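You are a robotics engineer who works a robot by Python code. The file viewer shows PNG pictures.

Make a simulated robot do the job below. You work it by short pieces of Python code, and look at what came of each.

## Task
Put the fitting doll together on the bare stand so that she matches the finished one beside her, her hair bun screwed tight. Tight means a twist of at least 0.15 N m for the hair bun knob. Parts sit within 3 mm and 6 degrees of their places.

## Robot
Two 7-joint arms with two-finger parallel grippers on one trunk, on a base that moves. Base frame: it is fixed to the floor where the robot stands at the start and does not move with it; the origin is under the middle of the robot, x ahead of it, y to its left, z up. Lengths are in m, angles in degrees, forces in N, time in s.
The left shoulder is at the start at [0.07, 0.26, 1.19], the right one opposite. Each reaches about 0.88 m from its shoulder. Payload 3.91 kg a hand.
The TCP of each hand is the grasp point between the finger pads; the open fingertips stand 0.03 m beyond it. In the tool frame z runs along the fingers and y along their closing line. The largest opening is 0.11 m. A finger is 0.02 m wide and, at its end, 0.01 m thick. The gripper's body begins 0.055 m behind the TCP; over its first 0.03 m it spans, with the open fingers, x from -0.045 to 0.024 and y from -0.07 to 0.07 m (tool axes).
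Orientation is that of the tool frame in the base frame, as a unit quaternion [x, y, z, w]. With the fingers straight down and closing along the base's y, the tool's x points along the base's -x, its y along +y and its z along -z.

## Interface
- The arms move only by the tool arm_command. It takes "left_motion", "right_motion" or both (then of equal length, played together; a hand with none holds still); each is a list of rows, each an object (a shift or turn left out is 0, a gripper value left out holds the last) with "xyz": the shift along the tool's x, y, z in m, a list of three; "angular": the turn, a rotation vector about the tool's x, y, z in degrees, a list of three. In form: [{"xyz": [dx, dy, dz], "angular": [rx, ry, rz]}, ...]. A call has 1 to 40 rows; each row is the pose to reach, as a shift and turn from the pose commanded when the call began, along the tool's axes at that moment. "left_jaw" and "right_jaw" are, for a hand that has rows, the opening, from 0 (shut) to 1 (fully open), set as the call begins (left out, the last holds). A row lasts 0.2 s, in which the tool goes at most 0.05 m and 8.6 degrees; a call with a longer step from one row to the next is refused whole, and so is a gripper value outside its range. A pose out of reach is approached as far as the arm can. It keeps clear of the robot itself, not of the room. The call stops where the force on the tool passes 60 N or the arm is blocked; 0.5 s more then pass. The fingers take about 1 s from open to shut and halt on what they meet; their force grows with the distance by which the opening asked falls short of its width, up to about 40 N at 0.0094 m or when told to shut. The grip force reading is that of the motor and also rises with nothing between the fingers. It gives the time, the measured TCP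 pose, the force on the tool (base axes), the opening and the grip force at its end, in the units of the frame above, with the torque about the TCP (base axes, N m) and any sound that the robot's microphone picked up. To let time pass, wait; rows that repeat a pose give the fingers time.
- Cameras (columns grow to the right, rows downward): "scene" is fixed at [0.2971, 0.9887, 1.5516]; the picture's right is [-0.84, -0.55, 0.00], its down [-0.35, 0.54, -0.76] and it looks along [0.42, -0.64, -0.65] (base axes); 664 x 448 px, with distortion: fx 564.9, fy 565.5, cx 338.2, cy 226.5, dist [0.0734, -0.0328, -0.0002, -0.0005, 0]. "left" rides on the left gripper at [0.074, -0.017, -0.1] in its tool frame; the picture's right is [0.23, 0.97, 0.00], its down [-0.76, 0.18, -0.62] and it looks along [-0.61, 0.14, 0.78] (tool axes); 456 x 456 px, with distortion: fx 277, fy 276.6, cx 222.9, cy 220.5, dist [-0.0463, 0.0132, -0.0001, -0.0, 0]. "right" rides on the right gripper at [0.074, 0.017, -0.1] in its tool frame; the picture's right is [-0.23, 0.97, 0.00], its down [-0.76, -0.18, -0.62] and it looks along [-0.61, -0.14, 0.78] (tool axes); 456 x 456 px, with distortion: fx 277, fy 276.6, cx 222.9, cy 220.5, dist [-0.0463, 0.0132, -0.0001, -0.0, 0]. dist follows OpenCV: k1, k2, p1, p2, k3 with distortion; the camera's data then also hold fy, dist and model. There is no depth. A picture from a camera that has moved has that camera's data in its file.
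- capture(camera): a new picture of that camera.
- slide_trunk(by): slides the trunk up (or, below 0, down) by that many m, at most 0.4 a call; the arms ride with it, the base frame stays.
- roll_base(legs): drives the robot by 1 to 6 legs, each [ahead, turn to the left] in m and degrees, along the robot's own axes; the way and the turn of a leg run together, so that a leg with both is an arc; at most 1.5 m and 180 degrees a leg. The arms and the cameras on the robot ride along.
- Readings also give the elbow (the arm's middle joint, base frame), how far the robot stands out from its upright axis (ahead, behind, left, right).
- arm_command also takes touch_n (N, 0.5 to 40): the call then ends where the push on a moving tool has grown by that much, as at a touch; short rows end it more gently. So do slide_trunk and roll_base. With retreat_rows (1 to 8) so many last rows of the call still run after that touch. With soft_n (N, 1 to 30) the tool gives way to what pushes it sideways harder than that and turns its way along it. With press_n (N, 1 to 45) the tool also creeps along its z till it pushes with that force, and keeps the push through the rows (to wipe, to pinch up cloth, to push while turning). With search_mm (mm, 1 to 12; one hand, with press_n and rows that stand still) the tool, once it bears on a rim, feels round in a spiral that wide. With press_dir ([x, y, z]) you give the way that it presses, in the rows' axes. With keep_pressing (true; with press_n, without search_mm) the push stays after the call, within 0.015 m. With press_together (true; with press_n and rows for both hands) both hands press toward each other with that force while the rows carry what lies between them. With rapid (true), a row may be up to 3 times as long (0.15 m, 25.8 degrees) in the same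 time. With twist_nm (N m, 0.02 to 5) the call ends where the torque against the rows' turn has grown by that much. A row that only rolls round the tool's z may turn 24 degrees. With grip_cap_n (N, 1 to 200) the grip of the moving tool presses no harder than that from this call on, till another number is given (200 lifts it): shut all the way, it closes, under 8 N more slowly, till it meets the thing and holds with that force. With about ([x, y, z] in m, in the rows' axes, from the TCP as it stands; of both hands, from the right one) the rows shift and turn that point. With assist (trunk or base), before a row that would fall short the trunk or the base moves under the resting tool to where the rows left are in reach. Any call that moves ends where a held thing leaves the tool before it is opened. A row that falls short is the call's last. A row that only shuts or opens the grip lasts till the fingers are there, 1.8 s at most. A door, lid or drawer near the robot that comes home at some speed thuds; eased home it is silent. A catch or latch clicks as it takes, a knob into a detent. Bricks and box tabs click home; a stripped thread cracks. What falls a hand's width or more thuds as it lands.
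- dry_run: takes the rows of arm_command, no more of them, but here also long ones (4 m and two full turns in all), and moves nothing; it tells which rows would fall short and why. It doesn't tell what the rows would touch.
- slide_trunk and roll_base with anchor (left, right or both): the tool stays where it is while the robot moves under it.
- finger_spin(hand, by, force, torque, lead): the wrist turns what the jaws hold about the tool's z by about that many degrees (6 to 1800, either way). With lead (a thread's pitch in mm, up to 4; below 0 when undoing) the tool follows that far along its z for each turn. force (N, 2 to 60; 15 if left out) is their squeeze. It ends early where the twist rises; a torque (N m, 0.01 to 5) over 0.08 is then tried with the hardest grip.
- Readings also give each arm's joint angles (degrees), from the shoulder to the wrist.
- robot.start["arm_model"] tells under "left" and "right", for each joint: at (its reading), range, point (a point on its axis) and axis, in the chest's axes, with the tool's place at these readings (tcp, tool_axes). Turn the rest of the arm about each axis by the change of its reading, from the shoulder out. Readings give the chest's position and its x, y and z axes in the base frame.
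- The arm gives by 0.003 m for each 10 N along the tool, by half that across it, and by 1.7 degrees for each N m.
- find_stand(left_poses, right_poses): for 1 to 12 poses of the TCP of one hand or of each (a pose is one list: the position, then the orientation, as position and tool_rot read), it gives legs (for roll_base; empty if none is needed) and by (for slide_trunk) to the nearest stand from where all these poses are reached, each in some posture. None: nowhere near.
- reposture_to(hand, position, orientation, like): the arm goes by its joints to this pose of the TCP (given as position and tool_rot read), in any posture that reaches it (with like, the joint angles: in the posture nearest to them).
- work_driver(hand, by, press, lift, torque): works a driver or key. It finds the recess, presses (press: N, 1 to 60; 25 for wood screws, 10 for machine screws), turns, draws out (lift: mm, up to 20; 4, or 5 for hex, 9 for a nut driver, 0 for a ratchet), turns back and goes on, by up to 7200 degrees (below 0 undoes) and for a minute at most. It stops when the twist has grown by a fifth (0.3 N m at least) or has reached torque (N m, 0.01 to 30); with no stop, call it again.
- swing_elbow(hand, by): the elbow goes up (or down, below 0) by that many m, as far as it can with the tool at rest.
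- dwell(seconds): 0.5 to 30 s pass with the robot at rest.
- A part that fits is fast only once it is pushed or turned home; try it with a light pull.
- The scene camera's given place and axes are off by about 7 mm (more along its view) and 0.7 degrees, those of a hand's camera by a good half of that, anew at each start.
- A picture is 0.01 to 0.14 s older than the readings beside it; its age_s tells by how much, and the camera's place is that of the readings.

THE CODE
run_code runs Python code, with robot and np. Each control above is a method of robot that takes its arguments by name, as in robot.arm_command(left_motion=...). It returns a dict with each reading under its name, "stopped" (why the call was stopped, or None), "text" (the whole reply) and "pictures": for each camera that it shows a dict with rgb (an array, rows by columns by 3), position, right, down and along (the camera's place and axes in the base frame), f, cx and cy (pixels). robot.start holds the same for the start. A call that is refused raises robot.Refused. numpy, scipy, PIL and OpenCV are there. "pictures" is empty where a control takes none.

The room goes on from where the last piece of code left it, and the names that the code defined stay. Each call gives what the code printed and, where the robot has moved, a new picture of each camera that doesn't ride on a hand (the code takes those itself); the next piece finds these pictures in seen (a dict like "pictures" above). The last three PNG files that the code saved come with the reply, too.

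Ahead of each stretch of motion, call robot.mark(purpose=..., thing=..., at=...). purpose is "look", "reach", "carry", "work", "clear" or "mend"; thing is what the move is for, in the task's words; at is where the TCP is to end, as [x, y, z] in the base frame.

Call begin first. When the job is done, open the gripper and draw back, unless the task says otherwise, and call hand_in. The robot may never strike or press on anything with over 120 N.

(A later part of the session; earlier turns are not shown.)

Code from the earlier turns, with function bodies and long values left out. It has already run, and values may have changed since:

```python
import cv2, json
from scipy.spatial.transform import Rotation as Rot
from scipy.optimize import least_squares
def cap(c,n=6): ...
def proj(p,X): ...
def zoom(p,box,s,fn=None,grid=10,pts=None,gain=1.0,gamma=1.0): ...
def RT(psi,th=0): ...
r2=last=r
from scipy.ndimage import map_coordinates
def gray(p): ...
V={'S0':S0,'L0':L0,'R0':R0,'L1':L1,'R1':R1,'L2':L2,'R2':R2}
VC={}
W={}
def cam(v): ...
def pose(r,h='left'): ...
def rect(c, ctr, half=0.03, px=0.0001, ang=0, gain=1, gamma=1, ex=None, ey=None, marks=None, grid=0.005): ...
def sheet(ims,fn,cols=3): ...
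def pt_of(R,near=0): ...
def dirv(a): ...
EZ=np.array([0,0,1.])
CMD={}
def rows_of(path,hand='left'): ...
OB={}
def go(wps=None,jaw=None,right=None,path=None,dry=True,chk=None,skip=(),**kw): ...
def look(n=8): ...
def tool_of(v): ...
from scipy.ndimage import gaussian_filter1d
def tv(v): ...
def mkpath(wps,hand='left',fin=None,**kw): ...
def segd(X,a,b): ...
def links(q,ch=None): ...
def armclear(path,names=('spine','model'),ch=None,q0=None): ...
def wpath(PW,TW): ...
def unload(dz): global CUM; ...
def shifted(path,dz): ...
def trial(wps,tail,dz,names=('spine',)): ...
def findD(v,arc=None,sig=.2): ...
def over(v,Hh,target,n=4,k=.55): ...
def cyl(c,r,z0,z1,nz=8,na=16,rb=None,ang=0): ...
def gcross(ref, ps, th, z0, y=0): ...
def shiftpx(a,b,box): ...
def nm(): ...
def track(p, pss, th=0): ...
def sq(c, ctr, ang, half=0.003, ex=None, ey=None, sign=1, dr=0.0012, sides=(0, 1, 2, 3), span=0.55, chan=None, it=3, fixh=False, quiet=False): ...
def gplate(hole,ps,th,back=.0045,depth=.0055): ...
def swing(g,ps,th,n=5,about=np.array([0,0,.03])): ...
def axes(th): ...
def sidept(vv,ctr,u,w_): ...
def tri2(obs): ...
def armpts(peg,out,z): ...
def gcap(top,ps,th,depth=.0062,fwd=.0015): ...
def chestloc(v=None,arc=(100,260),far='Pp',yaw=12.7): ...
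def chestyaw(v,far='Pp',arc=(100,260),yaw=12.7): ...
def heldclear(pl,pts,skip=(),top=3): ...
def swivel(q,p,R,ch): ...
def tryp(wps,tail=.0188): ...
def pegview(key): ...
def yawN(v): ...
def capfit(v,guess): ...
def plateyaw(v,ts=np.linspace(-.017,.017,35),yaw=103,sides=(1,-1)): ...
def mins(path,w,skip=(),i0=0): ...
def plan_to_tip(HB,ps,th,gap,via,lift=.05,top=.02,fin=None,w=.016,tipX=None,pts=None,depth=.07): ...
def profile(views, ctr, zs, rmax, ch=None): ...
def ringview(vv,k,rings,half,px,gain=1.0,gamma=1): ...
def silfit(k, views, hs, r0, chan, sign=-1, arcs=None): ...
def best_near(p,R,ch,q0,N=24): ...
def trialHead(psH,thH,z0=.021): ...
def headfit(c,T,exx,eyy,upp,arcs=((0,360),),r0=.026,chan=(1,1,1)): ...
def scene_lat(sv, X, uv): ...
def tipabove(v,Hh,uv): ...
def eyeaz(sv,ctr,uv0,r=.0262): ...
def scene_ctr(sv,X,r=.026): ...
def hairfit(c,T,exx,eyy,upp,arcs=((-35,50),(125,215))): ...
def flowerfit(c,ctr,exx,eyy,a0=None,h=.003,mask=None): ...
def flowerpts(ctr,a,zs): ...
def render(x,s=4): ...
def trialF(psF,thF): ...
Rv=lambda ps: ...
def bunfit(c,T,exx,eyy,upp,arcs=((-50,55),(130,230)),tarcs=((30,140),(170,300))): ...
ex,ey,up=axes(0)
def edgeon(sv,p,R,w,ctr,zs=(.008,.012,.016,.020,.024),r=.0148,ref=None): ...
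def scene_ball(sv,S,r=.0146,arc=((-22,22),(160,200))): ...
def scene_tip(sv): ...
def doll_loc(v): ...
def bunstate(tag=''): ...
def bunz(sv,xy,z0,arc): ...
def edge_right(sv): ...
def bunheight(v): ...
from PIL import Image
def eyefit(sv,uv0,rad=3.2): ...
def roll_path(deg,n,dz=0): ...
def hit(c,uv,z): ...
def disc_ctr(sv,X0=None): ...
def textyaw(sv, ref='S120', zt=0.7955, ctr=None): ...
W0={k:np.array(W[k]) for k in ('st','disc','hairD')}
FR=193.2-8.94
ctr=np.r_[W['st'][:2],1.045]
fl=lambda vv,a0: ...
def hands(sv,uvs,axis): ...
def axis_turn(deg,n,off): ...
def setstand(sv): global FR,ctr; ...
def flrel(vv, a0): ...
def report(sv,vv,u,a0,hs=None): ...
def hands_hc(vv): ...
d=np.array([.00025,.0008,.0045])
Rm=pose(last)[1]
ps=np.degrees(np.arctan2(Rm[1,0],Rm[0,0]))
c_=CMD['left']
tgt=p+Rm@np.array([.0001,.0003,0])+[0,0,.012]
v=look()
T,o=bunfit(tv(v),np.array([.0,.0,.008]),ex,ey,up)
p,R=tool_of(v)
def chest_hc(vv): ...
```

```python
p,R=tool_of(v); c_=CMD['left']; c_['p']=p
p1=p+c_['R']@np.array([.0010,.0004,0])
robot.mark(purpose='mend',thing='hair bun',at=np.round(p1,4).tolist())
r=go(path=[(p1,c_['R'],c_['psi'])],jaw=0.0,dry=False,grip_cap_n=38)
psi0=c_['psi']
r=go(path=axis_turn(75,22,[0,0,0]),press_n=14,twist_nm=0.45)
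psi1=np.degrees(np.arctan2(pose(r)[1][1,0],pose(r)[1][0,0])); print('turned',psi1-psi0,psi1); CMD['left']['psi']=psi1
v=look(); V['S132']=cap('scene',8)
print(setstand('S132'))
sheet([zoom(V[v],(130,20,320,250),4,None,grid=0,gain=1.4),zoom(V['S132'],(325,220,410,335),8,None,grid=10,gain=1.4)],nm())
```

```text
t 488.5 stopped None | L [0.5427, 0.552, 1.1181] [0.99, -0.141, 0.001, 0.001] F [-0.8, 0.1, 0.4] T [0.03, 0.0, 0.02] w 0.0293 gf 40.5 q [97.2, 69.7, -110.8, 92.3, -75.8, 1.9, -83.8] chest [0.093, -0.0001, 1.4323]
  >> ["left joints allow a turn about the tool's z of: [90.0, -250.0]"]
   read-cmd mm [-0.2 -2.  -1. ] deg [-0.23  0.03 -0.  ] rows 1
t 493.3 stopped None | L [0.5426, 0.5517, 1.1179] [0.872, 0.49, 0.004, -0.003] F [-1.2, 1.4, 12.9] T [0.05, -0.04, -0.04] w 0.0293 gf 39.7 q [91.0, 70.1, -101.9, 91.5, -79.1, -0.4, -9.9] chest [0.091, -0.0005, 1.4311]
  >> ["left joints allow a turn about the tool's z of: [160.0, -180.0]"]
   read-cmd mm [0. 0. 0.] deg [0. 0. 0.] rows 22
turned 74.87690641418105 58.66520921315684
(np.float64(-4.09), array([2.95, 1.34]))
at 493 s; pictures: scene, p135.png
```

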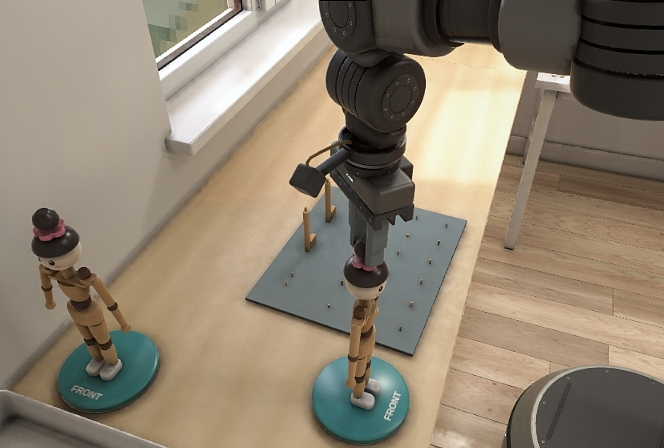

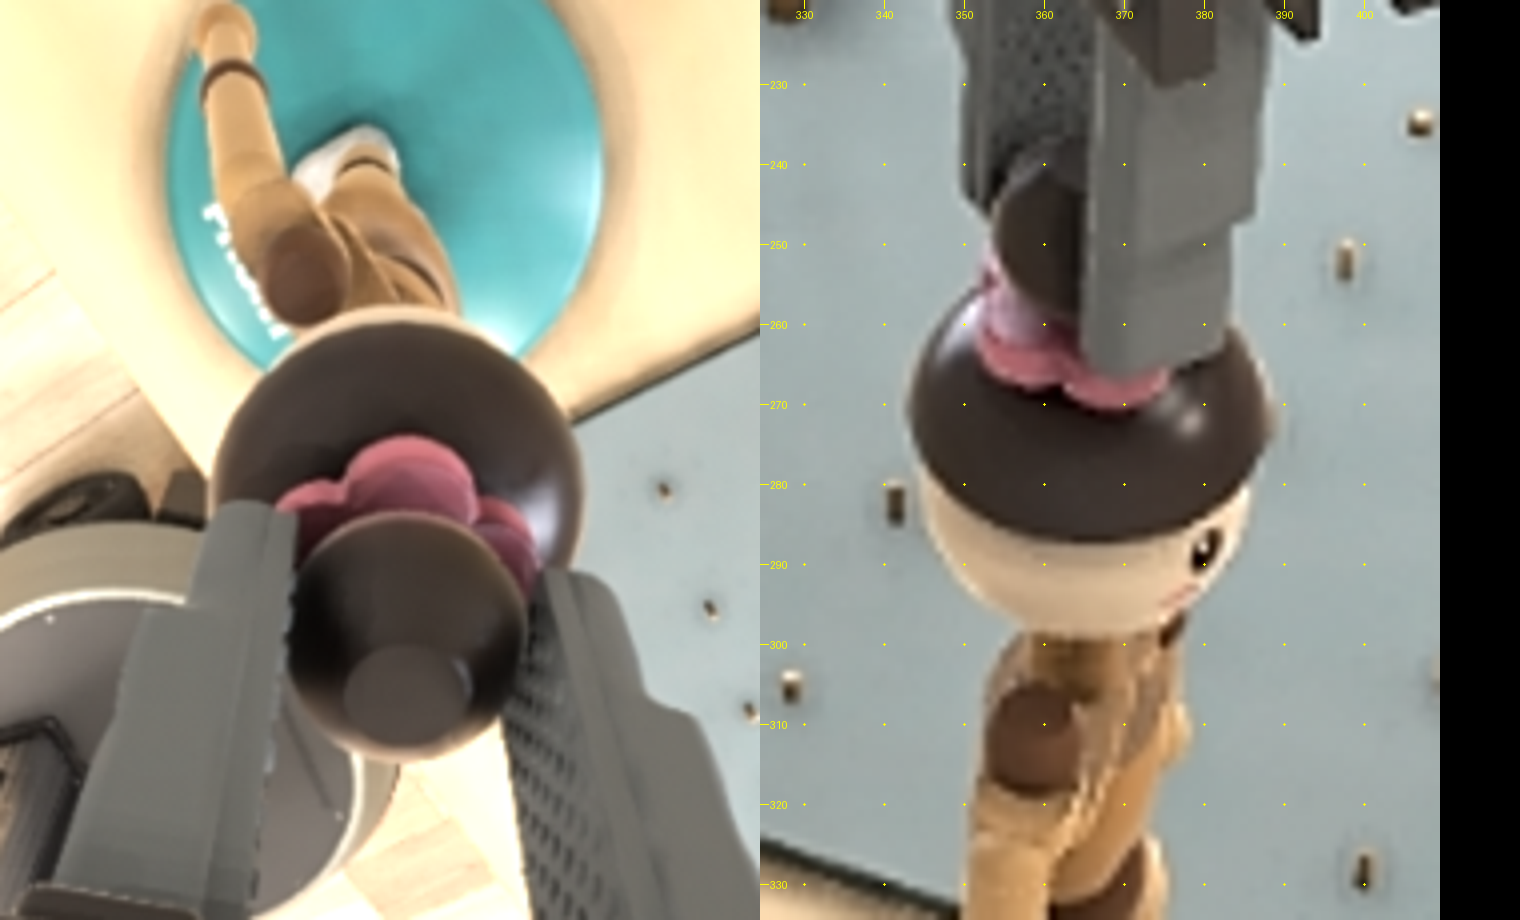

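```python
report('S132',v,(380,288),62)
sheet([rect(cam(v),np.r_[W['st'][:2],.914],half=.08,px=.0002,gain=1.2,ang=FR-90,grid=.01),rect(cam('S132'),np.r_[W['st'][:2],.914],half=.08,px=.0002,gain=1.2,ang=FR-90,grid=.01)],nm())
for k in ('chestD','armP','capP'):
    Q=(OB[k]-np.r_[W0['st'][:2],0])@np.c_[dirv(103.2),dirv(193.2),EZ]
    zs=np.unique(np.round(Q[:,2],3)); print(k,[(z,np.round(Q[np.abs(Q[:,2]-z)<6e-4][:,:2].min(0)*1e3).tolist(),np.round(Q[np.abs(Q[:,2]-z)<6e-4][:,:2].max(0)*1e3).tolist()) for z in zs[::max(1,len(zs)//8)]])
```

```text
S132 stand -4.1 [2.95 1.34] hand 62.8 head -0.1 (array([380.14, 288.64]), np.float64(167.4), np.float64(0.7)) flower 2.4 [-0.1  0.2 65.5  9.7  9.2] head ctr (np.float64(0.62), np.float64(-0.4), np.float64(0.16))
chestD [(np.float64(0.956), [-24.0, -15.0], [24.0, 15.0]), (np.float64(0.961), [-24.0, -15.0], [24.0, 15.0]), (np.float64(0.966), [-24.0, -15.0], [24.0, 15.0]), (np.float64(0.971), [-24.0, -15.0], [24.0, 15.0]), (np.float64(0.976), [-24.0, -15.0], [24.0, 15.0]), (np.float64(0.981), [-24.0, -15.0], [24.0, 15.0]), (np.float64(0.986), [-24.0, -15.0], [24.0, 15.0]), (np.float64(0.991), [-33.0, -15.0], [33.0, 15.0]), (np.float64(0.998), [-33.0, -10.0], [33.0, 10.0]), (np.float64(1.003), [-30.0, -3.0], [30.0, 3.0]), (np.float64(1.008), [-30.0, -3.0], [30.0, 3.0]), (np.float64(1.013), [-30.0, -3.0], [30.0, 3.0])]
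armP [(np.float64(0.909), [59.0, -7.0], [73.0, 7.0]), (np.float64(0.923), [56.0, -7.0], [70.0, 7.0]), (np.float64(0.936), [53.0, -7.0], [67.0, 7.0]), (np.float64(0.95), [49.0, -7.0], [63.0, 7.0]), (np.float64(0.964), [46.0, -7.0], [60.0, 7.0]), (np.float64(0.977), [43.0, -7.0], [57.0, 7.0]), (np.float64(0.991), [40.0, -7.0], [54.0, 7.0]), (np.float64(0.998), [19.0, -8.0], [52.0, 8.0])]
capP [(np.float64(1.005), [20.0, -8.0], [35.0, 8.0]), (np.float64(1.01), [20.0, -8.0], [35.0, 8.0]), (np.float64(1.016), [20.0, -8.0], [35.0, 8.0])]
at 493 s; pictures: p136.png
```

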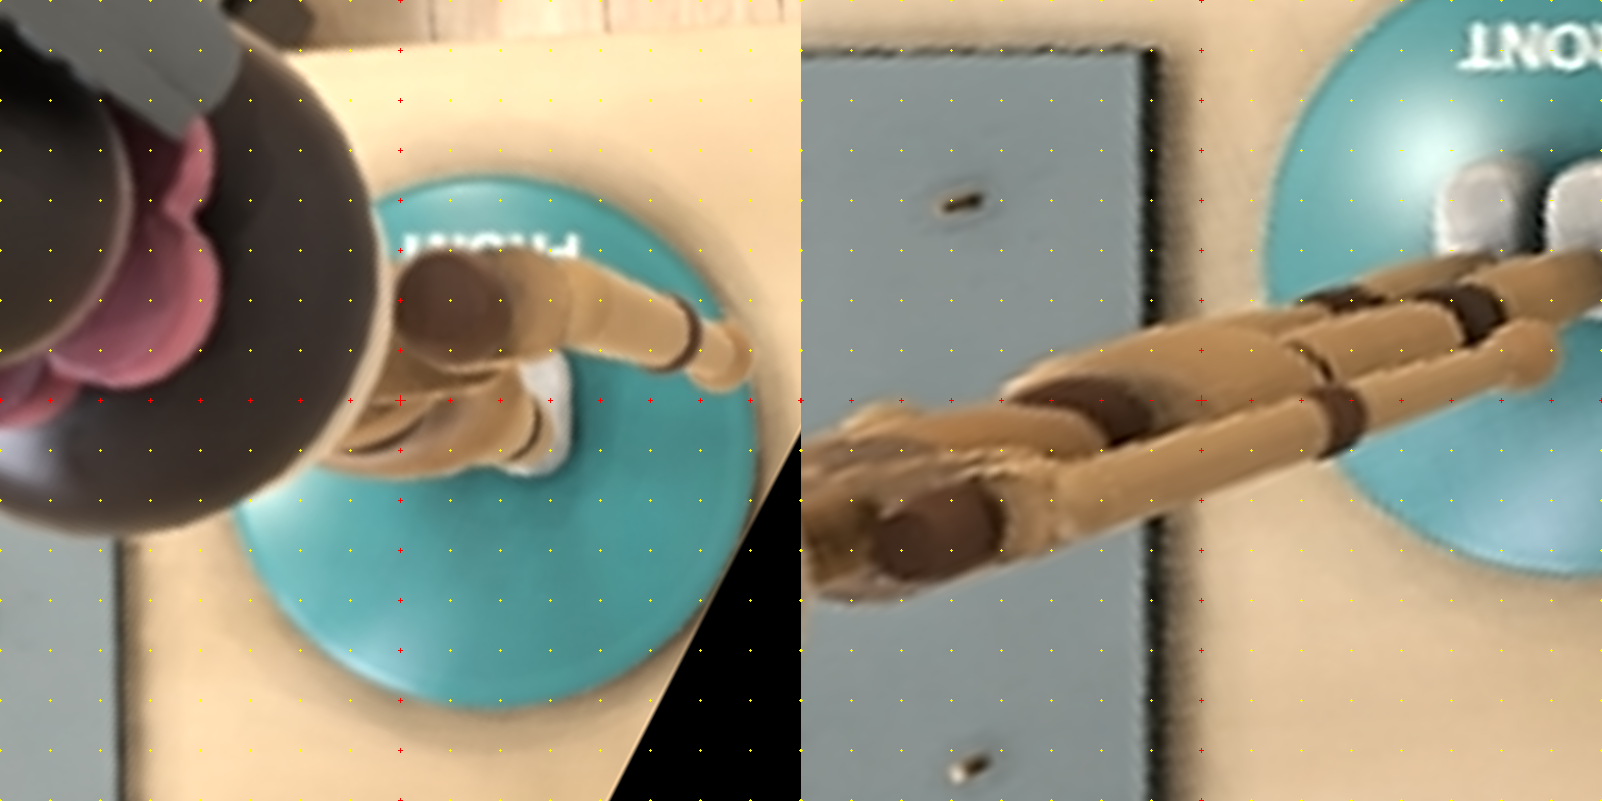

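```python
OB0={k:OB[k].copy() for k in ('hips','waistb','chestD','armN','capN','armP','capP','neckD','headD','hairD','flowerD','spine')}
a_=np.radians(np.arange(0,360,15)); OB0['bunD']=np.array([[W0['st'][0]+r_*np.cos(t_),W0['st'][1]+r_*np.sin(t_),z_] for r_,z_ in ((.011,1.087),(.0148,1.092),(.0148,1.098),(.0115,1.105),(.007,1.11)) for t_ in a_])
def setOB(c=0,f=0):
    for k,X in OB0.items():
        a=FR-193.2+(c if k in('chestD','armN','capN','armP','capP') else f if k=='flowerD' else 0)
        OB[k]=(X-np.r_[W0['st'][:2],0])@Rot.from_euler('z',a,degrees=True).as_matrix().T+np.r_[W['st'][:2],0]
setOB(7.5,2.4)
p,R=tool_of(v); print(np.round(p,4),np.round(R[:,2],4))
AXY=np.r_[W['st'][:2],0]; PSF=FR-180+1.5; TH=60
def shoulder_pose(gap,ps=PSF):
    Rt=RT(ps,TH); E=AXY-dirv(ps)*(.0078+gap)+[0,0,1.0100]; return E-Rt@np.array([.01,0,.03])
save=dict(CMD['left']); CMD['left']=dict(p=p,R=pose(last)[1],psi=CMD['left']['psi'])
wps=[(AXY+.04*dirv(236)+[0,0,1.127],48,10),(AXY+.085*dirv(205)+[0,0,1.085],22,40),(shoulder_pose(.030)+[0,0,.004],PSF,TH,.012),(shoulder_pose(.013),PSF,TH)]
pathF=mkpath(wps,blend=.03); print(len(pathF),mins([(p,R,0)]+pathF,.045)); armclear(pathF,names=('hairD','bin','armP'))
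print(robot.dry_run(left_motion=rows_of(pathF))['text'])
CMD['left']=save
```

```text
[0.5431 0.5528 1.1185] [ 0.0033  0.0091 -1.    ]
14 {'flowerD': (5.0, 1), 'bunD': (7.6, 1), 'capP': (10.3, 14), 'armP': (10.6, 14), 'chestD': (12.6, 14), 'capN': (15.8, 14)}
arm clear {'hairD': (93, 'fl', 13), 'bin': (209, 'fl', 13), 'armP': (128, 'fl', 13)} end q [  48.   78. -126.  109.   56.  -32. -104.] min margin 5 err 0.0 elbow [0.22 0.63 1.35]
every row is in reach
at 493 s; pictures: scene
```

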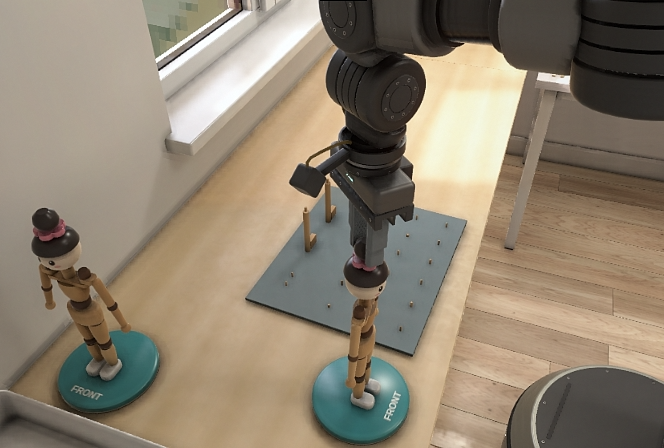

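```python
robot.mark(purpose='mend',thing='chest',at=np.round(shoulder_pose(.013),4).tolist())
c_=CMD['left']; r=go(path=[(c_['p']+np.array([-.0001,.0002,.0072])*s,c_['R'],c_['psi']) for s in (.6,1)],dry=False)
Fz=r['left_wrist_force'][2]
if abs(Fz)<5:
    CMD['left']=dict(p=p+[0,0,.0005-Fz*.0005],R=pose(r)[1],psi=c_['psi']); c_=CMD['left']
    pathF=[(p+[0,0,.001],c_['R'],c_['psi'])]+mkpath(wps,blend=.03)
    r=go(path=pathF,jaw=.046)
    v=look(); V['S133']=cap('scene',8)
    Image.fromarray(V[v]['rgb']).resize((912,912),Image.LANCZOS).save(nm())
    zoom(V['S133'],(310,210,450,400),6,nm(),gain=1.3)
```

```text
t 493.9 stopped None | L [0.5427, 0.5525, 1.118] [0.871, 0.491, 0.001, -0.001] F [-0.1, -0.7, -0.2] T [-0.02, -0.05, 0.02] w 0.0293 gf 39.9 q [93.5, 70.1, -105.3, 91.8, -78.0, 0.7, -9.5] chest [0.0923, 0.0002, 1.4322]
  >> ["left joints allow a turn about the tool's z of: [160.0, -180.0]"]
   read-cmd mm [ 0.2  0.6 -7.1] deg [-0.37  0.19  0.16] rows 2
t 498.2 stopped None | L [0.4923, 0.5433, 1.014] [0.863, 0.078, 0.497, -0.046] F [-0.1, 0.0, -0.2] T [-0.01, 0.0, 0.02] w 0.0463 gf 0.1 q [45.4, 79.2, -122.3, 109.9, 54.7, -32.3, -104.7] chest [0.093, 0.0007, 1.4292]
  >> ["left joints allow a turn about the tool's z of: [70.0, -280.0]"]
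   read-cmd mm [ 0.1 -0.5 -2.3] deg [ 0.08  0.13 -0.22] rows 15
at 498 s; pictures: scene, p137.png, p138.png
```

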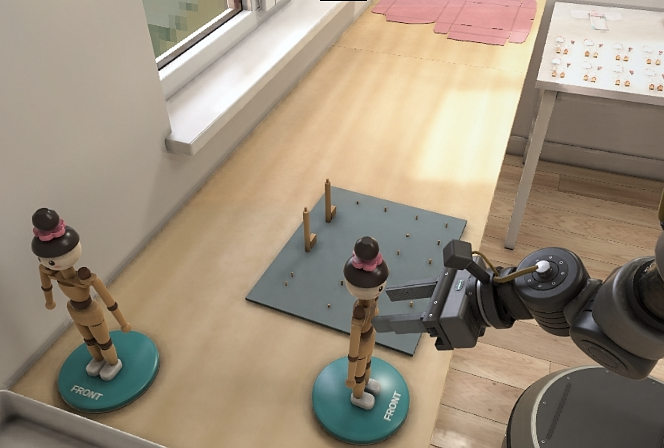

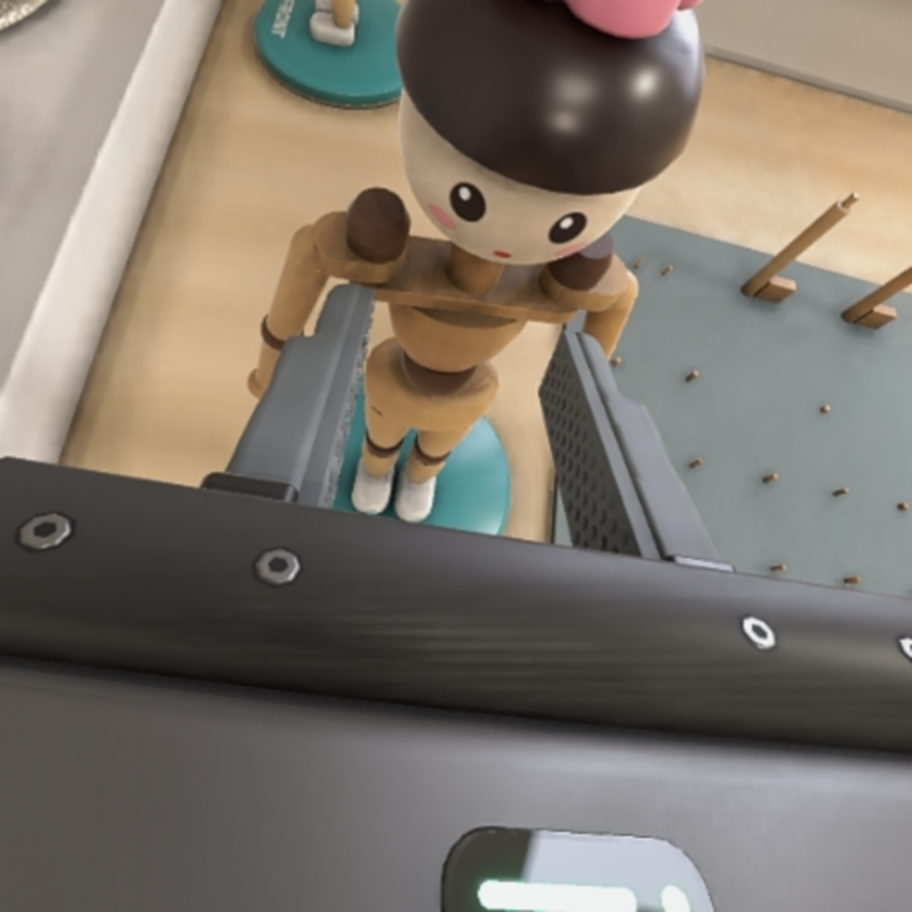

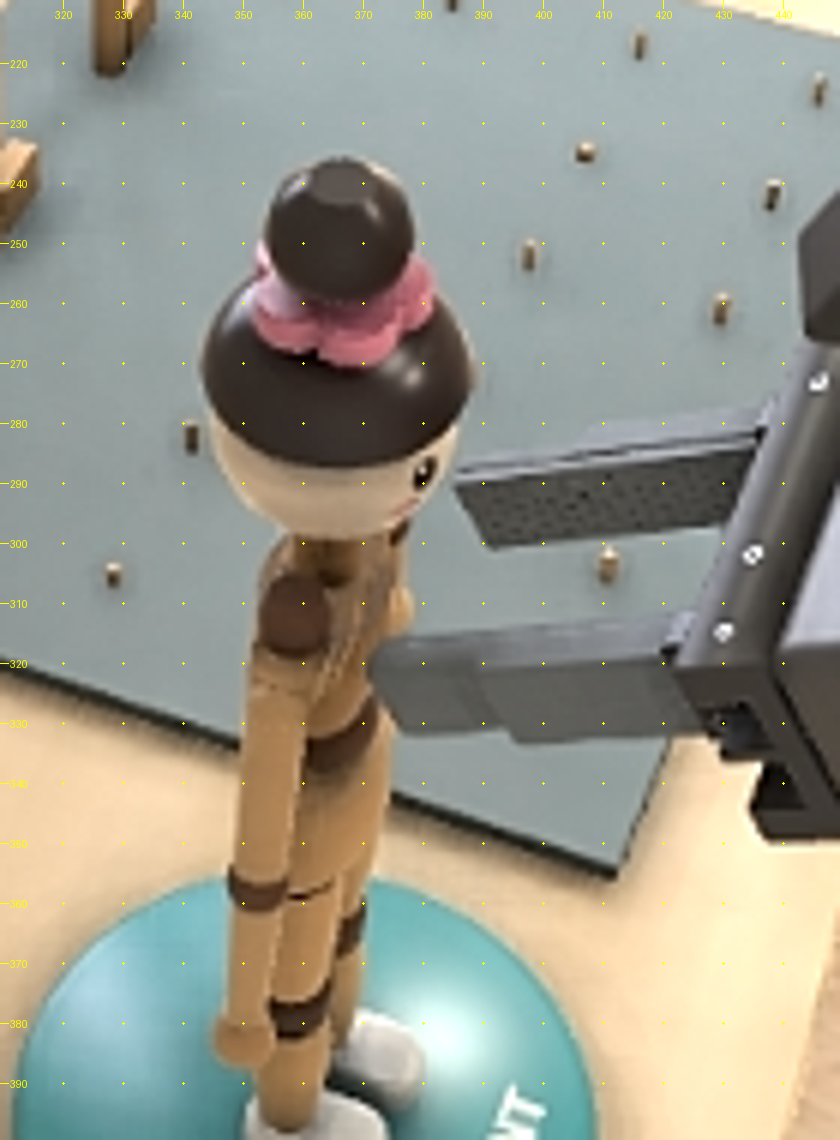

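```python
print(setstand('S133'),eyefit('S133',(380,288)))
AXY=np.r_[W['st'][:2],0]
def eyes_hc(vv,uvs):
    out=[]
    for uv in uvs:
        g=gray(V[vv]).astype(np.float32); u0,v0=uv
        x0,y0=int(u0)-20,int(v0)-20; sub=cv2.resize(g[y0:y0+40,x0:x0+40],None,fx=8,fy=8,interpolation=cv2.INTER_CUBIC)
        th=(np.percentile(sub[130:190,130:190],20)+np.percentile(sub,65))/2; m=(sub<th).astype(np.uint8)
        m=cv2.morphologyEx(m,cv2.MORPH_OPEN,np.ones((9,9),np.uint8)); cs,_=cv2.findContours(m,cv2.RETR_EXTERNAL,cv2.CHAIN_APPROX_NONE)
        cc=min([k for k in cs if len(k)>40],key=lambda k:np.linalg.norm(k.reshape(-1,2).mean(0)-160)); e=cv2.fitEllipse(cv2.convexHull(cc)); out.append([x0+(e[0][0]+.5)/8-.5,y0+(e[0][1]+.5)/8-.5,e[1][0]/8,e[1][1]/8])
    return np.array(out)
E_=eyes_hc(v,[(234,101),(284,114)]); print(E_)
VC.pop(v,None); c=cam(v)
eye3=lambda az:AXY+[0,0,1.0459]+.0262*dirv(az)
pts=np.array([eye3(FR-21.6),eye3(FR+21.6),AXY+[0,0,1.016]+.0275*dirv(FR-90+7.5),AXY+[0,0,.998]+.010*dirv(FR+7.5)+.02*dirv(FR-90+7.5),AXY+[0,0,.998]+.010*dirv(FR+7.5)-.02*dirv(FR-90+7.5)]+[W['disc']+.0745*dirv(a) for a in range(-70,0,10)])
print(np.round(proj(c,pts)[:2]-E_[:,:2],2))
zoom(V[v],(110,0,370,280),5,nm(),pts=proj(c,pts),grid=20,gain=1.2)
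```

```text
(np.float64(-4.09), array([2.93, 1.33])) (array([380.19, 288.73]), np.float64(167.6), np.float64(0.5))
[[233.4472 100.6249  16.2548  20.9876]
 [283.2781 113.5897  11.8727  21.1961]]
[[ 0.02  2.45]
 [-0.72  2.2 ]]
at 498 s; pictures: p139.png
```

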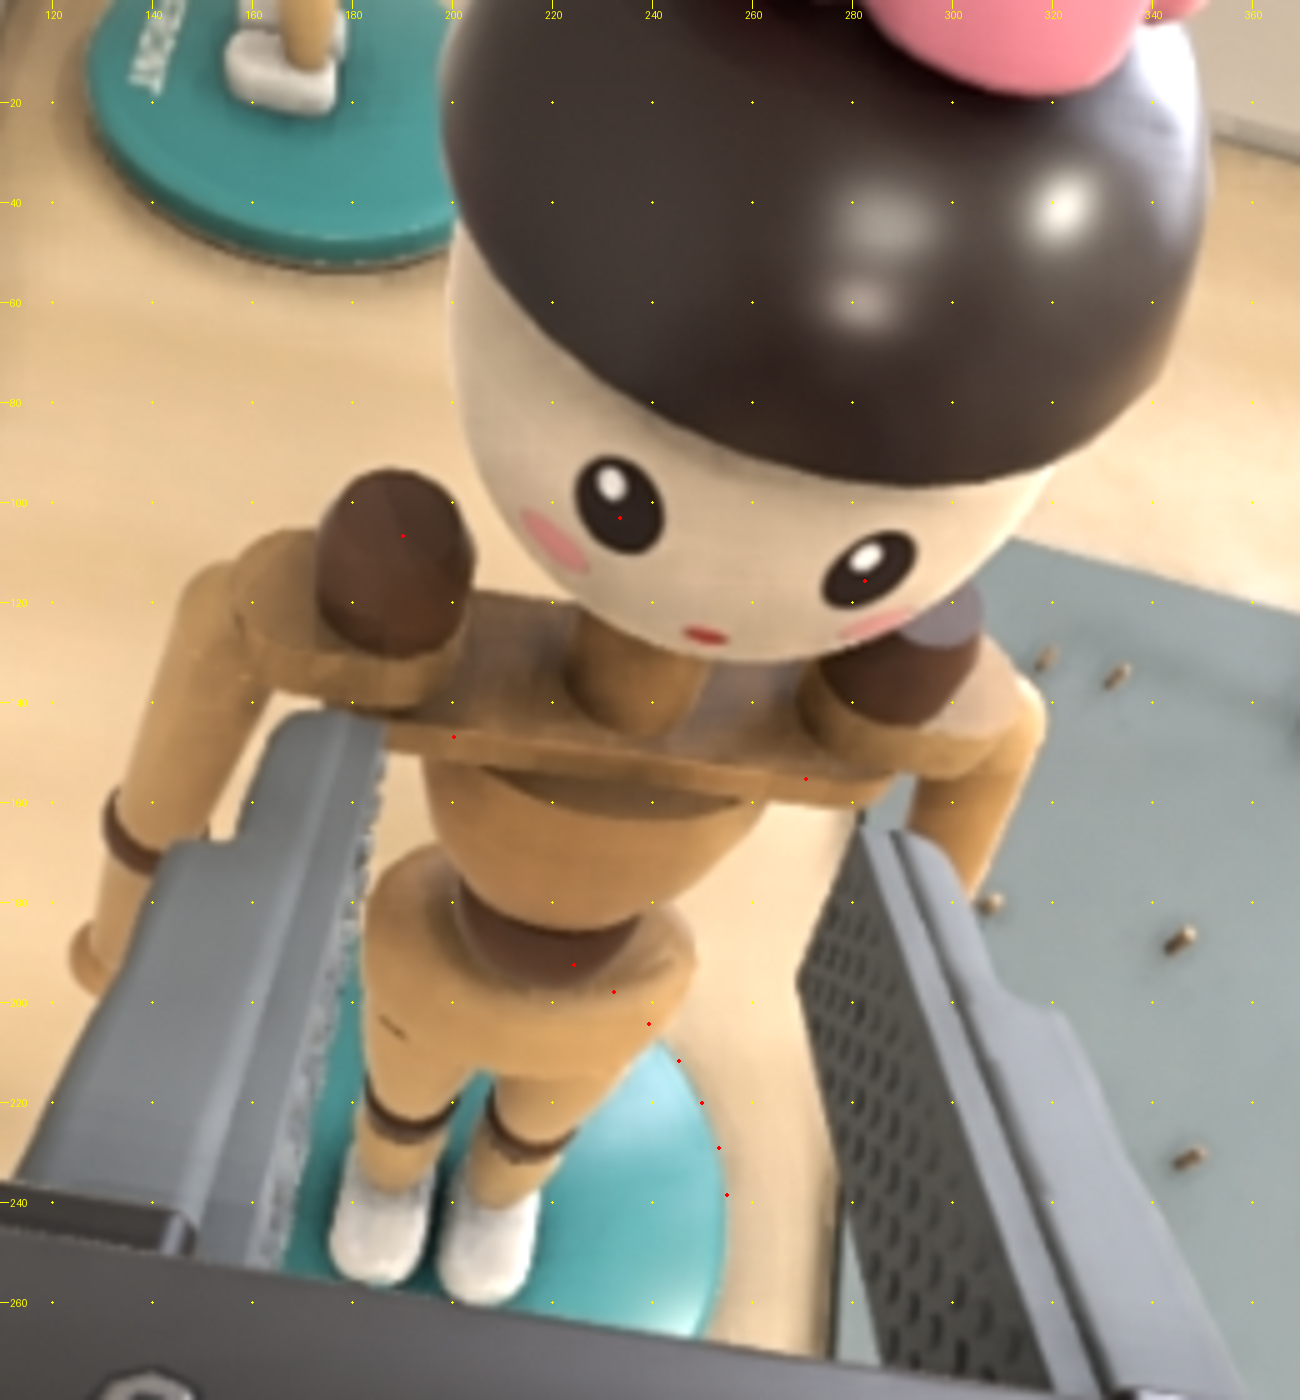

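```python
p,R=tool_of(v); print(np.round(p,4),pt_of(R,10), 'rel: ahead, left, z',np.round([(p-AXY)@dirv(PSF),(p-AXY)@dirv(PSF+90),p[2]],4), 'planned',np.round([(shoulder_pose(.013)-AXY)@dirv(PSF),shoulder_pose(.013)[2]],4))
w=.0463/2
tips=np.array([p+R@np.array([sx*.01,sy*w,.03]) for sy in(1,-1) for sx in(1,-1)])
cs=cam('S133')
caps=np.array([AXY+[0,0,1.016]+.0275*dirv(FR-90+7.5)*s for s in(1,-1)])
zoom(V['S133'],(345,275,415,345),16,nm(),pts=proj(cs,np.r_[tips,caps]),grid=10,gain=1.4)
print(np.round(proj(cs,tips),1),np.round(proj(cam(v),tips),1))
def baryaw(vv,c0):
    c=cam(vv); g=gray(c); ts=np.r_[np.linspace(-.022,-.014,9),np.linspace(.014,.022,9)]; out=[]
    return rect(c,AXY+[0,0,.998],half=.045,px=.0001,gain=1.3,ang=FR-90+180,grid=.005)
baryaw(v,7.5).save(nm())
```

```text
[0.4913 0.5455 1.017 ] (np.float64(10.46577436812207), np.float64(59.88536934101748)) rel: ahead, left, z [-0.0524  0.0018  1.017 ] planned [-0.0518  1.0163]
[[385.  290.4]
 [391.6 301.6]
 [373.  315.4]
 [380.  326.8]] [[278.9 164.2]
 [266.3 196.2]
 [188.2 144.9]
 [182.6 179.8]]
at 498 s; pictures: p140.png, p141.png
```

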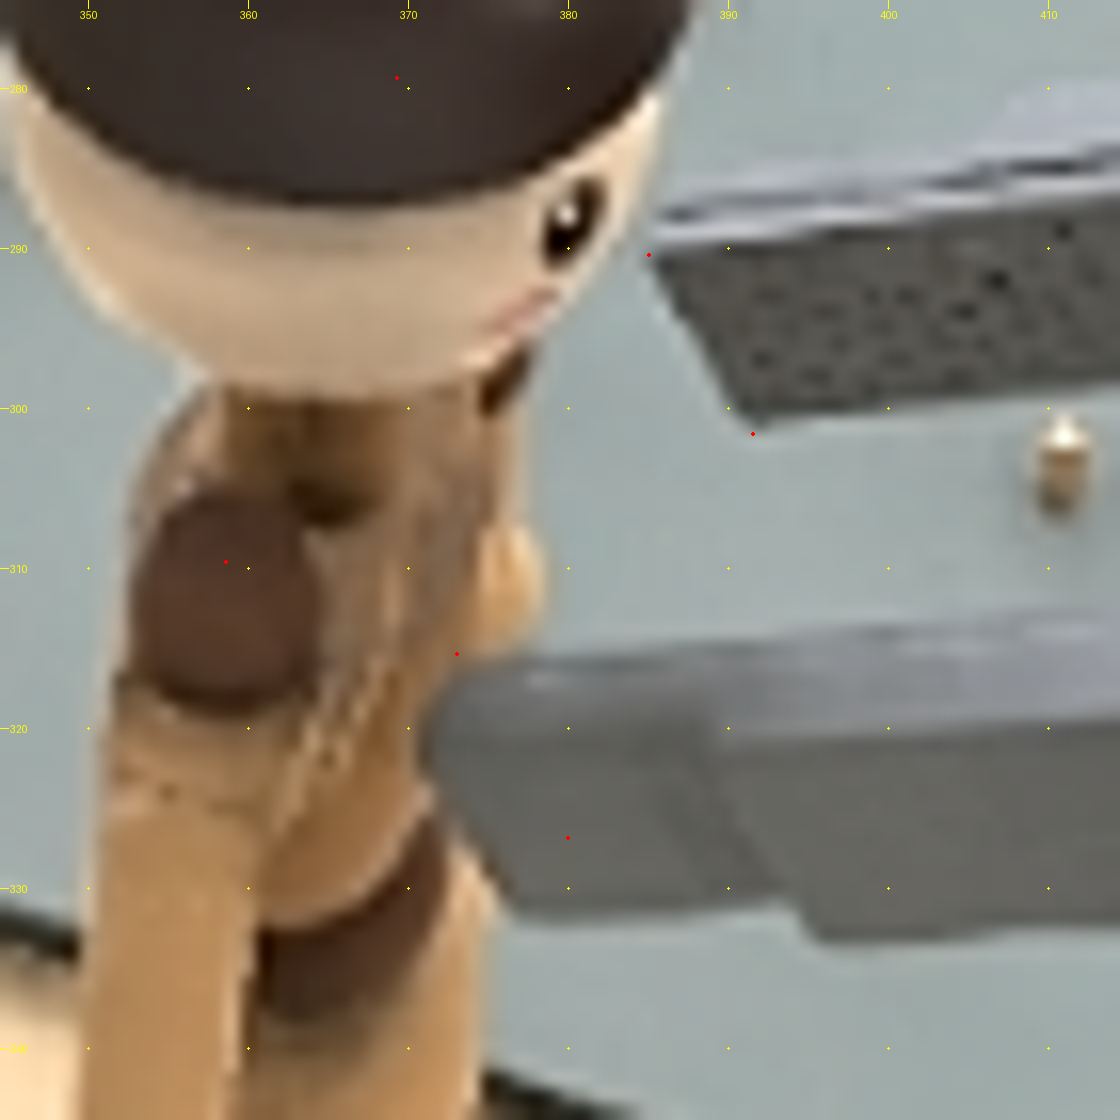

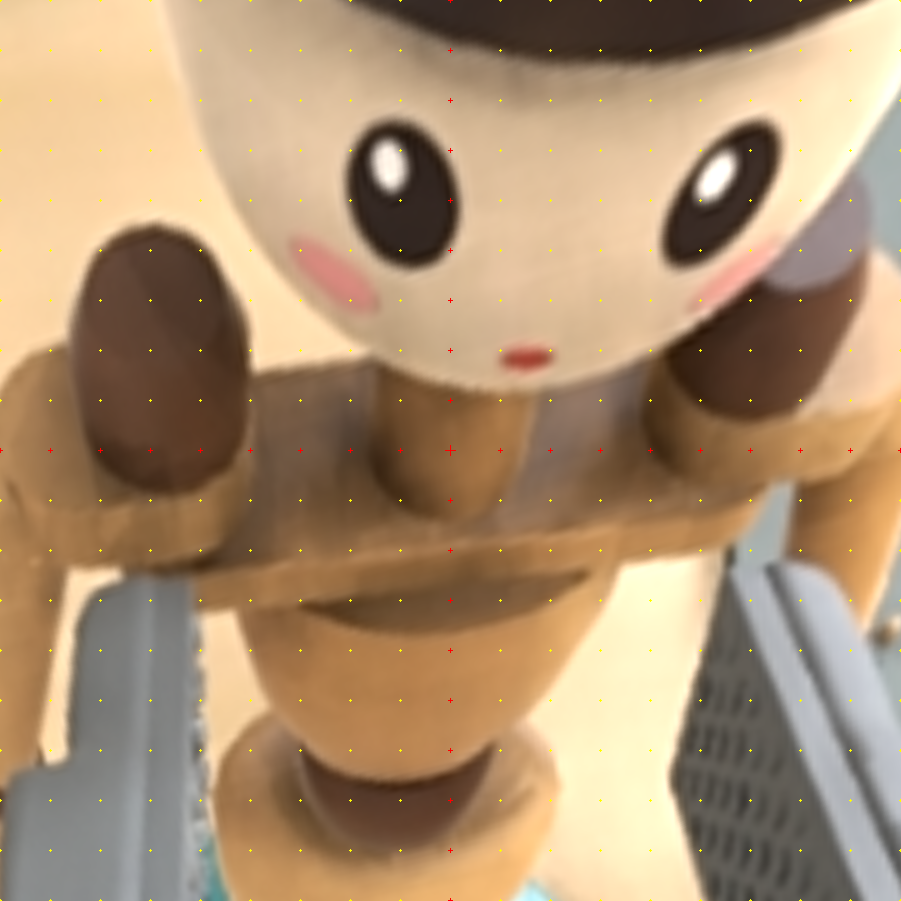

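```python
def baryaw(vv,c0,show=True):
    c=cam(vv); g=c['f32']@np.array([1,0,-1.]); ts=np.linspace(-.019,.019,39); res=None
    for it,hw in enumerate((.003,.0015)):
        rs=np.arange(-hw,hw,5e-5); off=.0095 if res is None else res[1]; cc=c0 if res is None else res[0]
        P=AXY+[0,0,.998]+ts[:,None,None]*dirv(FR-90+cc)+(off+rs)[None,:,None]*dirv(FR+cc); uv=proj(c,P.reshape(-1,3))
        I=map_coordinates(g,[uv[:,1],uv[:,0]],order=3,mode='nearest').reshape(len(ts),-1); G=gaussian_filter1d(I,6,axis=1,order=1,mode='nearest'); rr=rs[G.argmax(1)]
        f=least_squares(lambda x:(rr-x[0]*ts-x[1])*1e3,[0,0],loss='cauchy',f_scale=.15); res=(cc+np.degrees(f.x[0]),off+f.x[1])
    if show: print(vv,'chest turn %.1f edge %.2f e %.2f'%(res[0],res[1]*1e3,np.median(np.abs(f.fun))))
    return res[0]
baryaw(v,7)
CMD['left']['p']=p; c_=CMD['left']
d=.0136*dirv(PSF)-.0014*dirv(PSF+90)+np.array([0,0,-.003])
robot.mark(purpose='mend',thing='chest',at=np.round(p+d,4).tolist())
dl=d-.0136*dirv(PSF)
path=[(p+.0136*dirv(PSF)*s+dl*min(1,s/.6),c_['R'],c_['psi']) for s in (.15,.4,.6,.72,.81,.88,.94,.98,1)]
r=go(path=path)
v=look(); V['S134']=cap('scene',8); print(setstand('S134'),eyefit('S134',(379,289)),FR-21.6); AXY=np.r_[W['st'][:2],0]
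baryaw(v,2)
sheet([rect(cam(v),AXY+[0,0,.998],half=.045,px=.0001,gain=1.3,ang=FR+90,grid=.005),rect(cam('S134'),AXY+[0,0,.914],half=.08,px=.00018,gain=1.2,ang=FR-90,grid=.01)],nm())
```

```text
L134 chest turn 6.0 edge 8.95 e 0.15
t 500.4 stopped None | L [0.5036, 0.5447, 1.011] [0.863, 0.08, 0.496, -0.047] F [-3.8, -0.1, -0.1] T [-0.02, 0.01, 0.07] w 0.0464 gf 0.1 q [46.3, 78.3, -121.3, 108.2, 51.9, -32.8, -102.8] chest [0.0918, 0.0004, 1.4286]
  >> ["left joints allow a turn about the tool's z of: [70.0, -270.0]"]
   read-cmd mm [-1.3 -1.9 -3. ] deg [0.06 0.23 0.04] rows 9
(np.float64(-4.82), array([3.14, 2.41])) (array([379.03, 289.32]), np.float64(165.3), np.float64(1.1)) 166.78
L135 chest turn 4.7 edge 7.96 e 0.17
at 500 s; pictures: scene, p142.png
```

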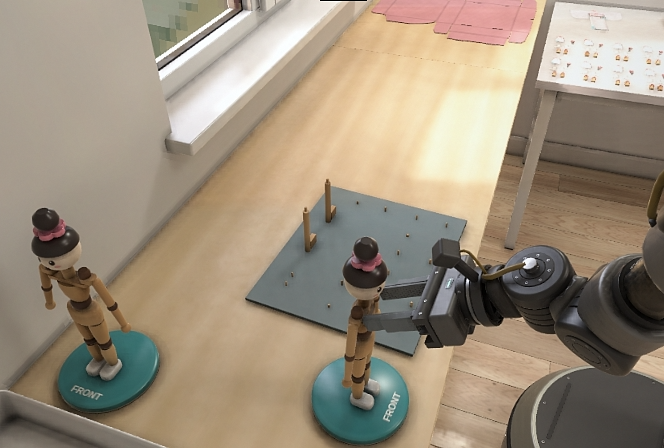

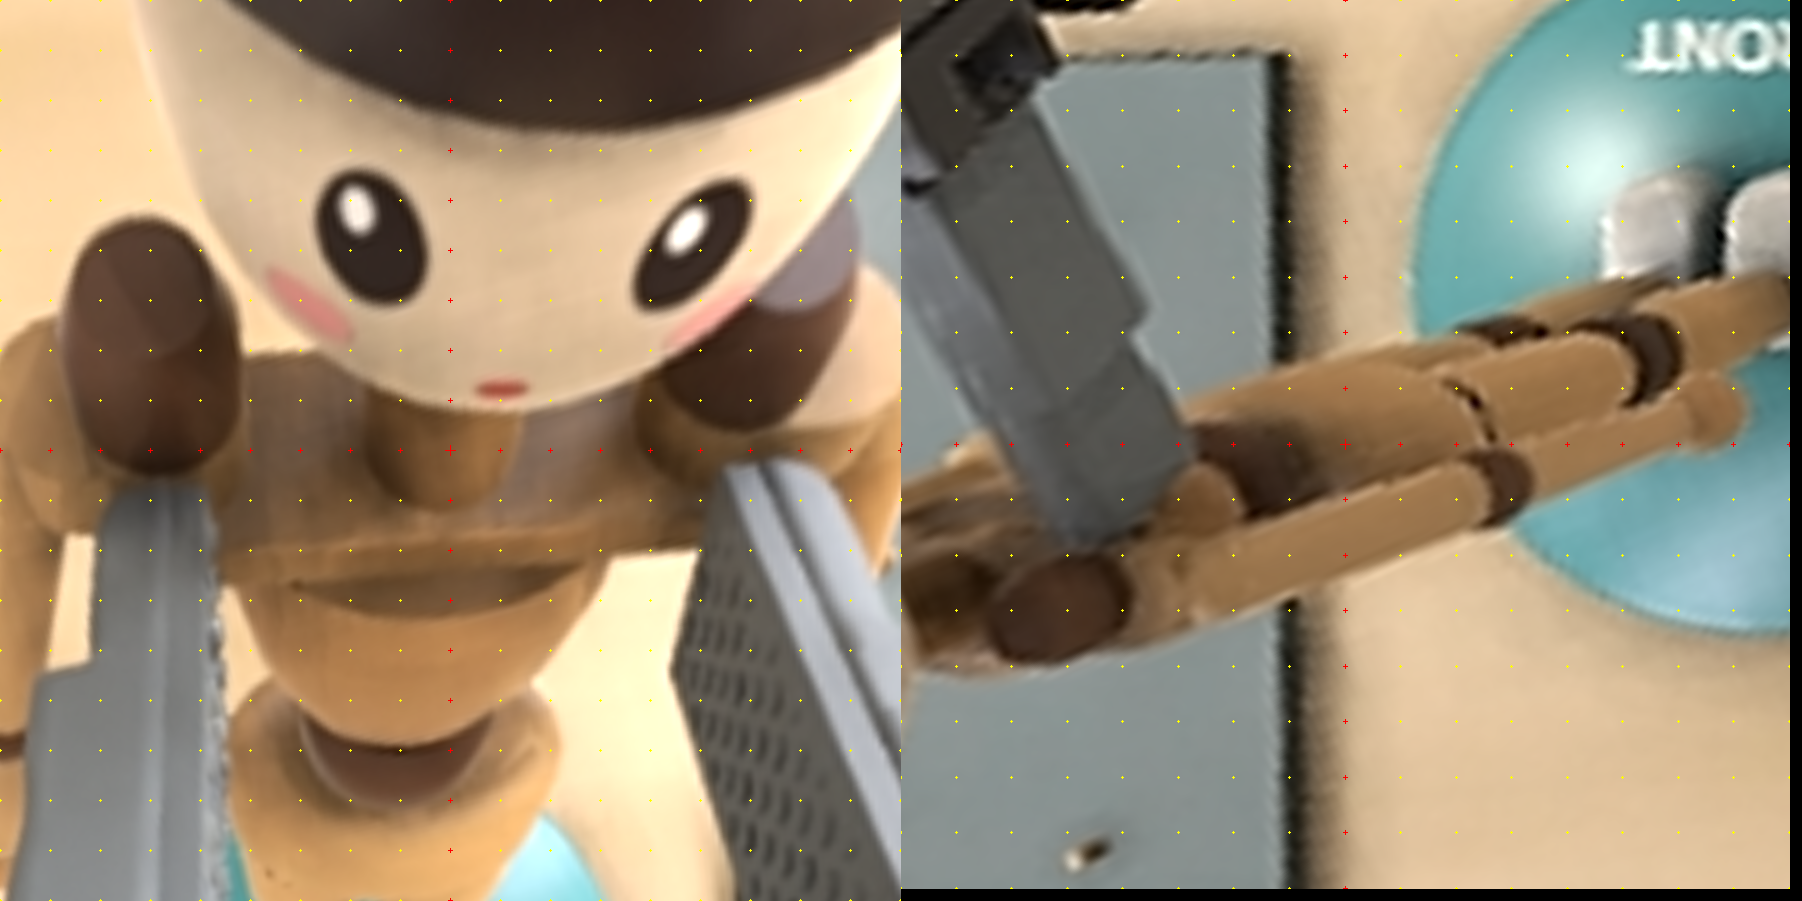

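```python
print('head ctr under the push',scene_ctr('S134',ctr)[1:])
p,R=tool_of(v); c_=CMD['left']; print(np.round(p-c_['p'],4))
d=-.007*dirv(PSF)+np.array([0,0,.002])
robot.mark(purpose='mend',thing='chest',at=np.round(c_['p']+d,4).tolist())
r=go(path=[(c_['p']+d*s,c_['R'],c_['psi']) for s in (.5,1)],dry=False)
v=look(); V['S135']=cap('scene',8); print(setstand('S135'),eyefit('S135',(379,289)),FR-21.6,scene_ctr('S135',ctr)[1:]); AXY=np.r_[W['st'][:2],0]
baryaw(v,5)
sheet([rect(cam(v),AXY+[0,0,.998],half=.05,px=.00011,gain=1.3,ang=FR+90,grid=.005),rect(cam('S135'),AXY+[0,0,.914],half=.08,px=.00018,gain=1.2,ang=FR-90,grid=.01)],nm())
```

```text
head ctr under the push (np.float64(0.3), np.float64(-0.25), np.float64(0.16))
[-0.0001  0.0008 -0.002 ]
t 501.3 stopped None | L [0.4994, 0.5425, 1.0144] [0.863, 0.079, 0.497, -0.046] F [-0.5, 0.3, -0.1] T [-0.03, 0.01, -0.03] w 0.0461 gf 0.0 q [45.7, 78.7, -121.4, 109.3, 53.3, -32.7, -104.0] chest [0.0919, 0.0003, 1.4286]
  >> ["left joints allow a turn about the tool's z of: [70.0, -270.0]"]
   read-cmd mm [ 1.4 -2.8 -1.6] deg [ 0.03  0.13 -0.12] rows 2
(np.float64(-4.85), array([3.14, 2.4 ])) (array([379.17, 289.42]), np.float64(165.8), np.float64(0.7)) 166.75 (np.float64(0.35), np.float64(-0.37), np.float64(0.15))
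L136 chest turn 3.8 edge 8.27 e 0.11
at 501 s; pictures: scene, p143.png
```

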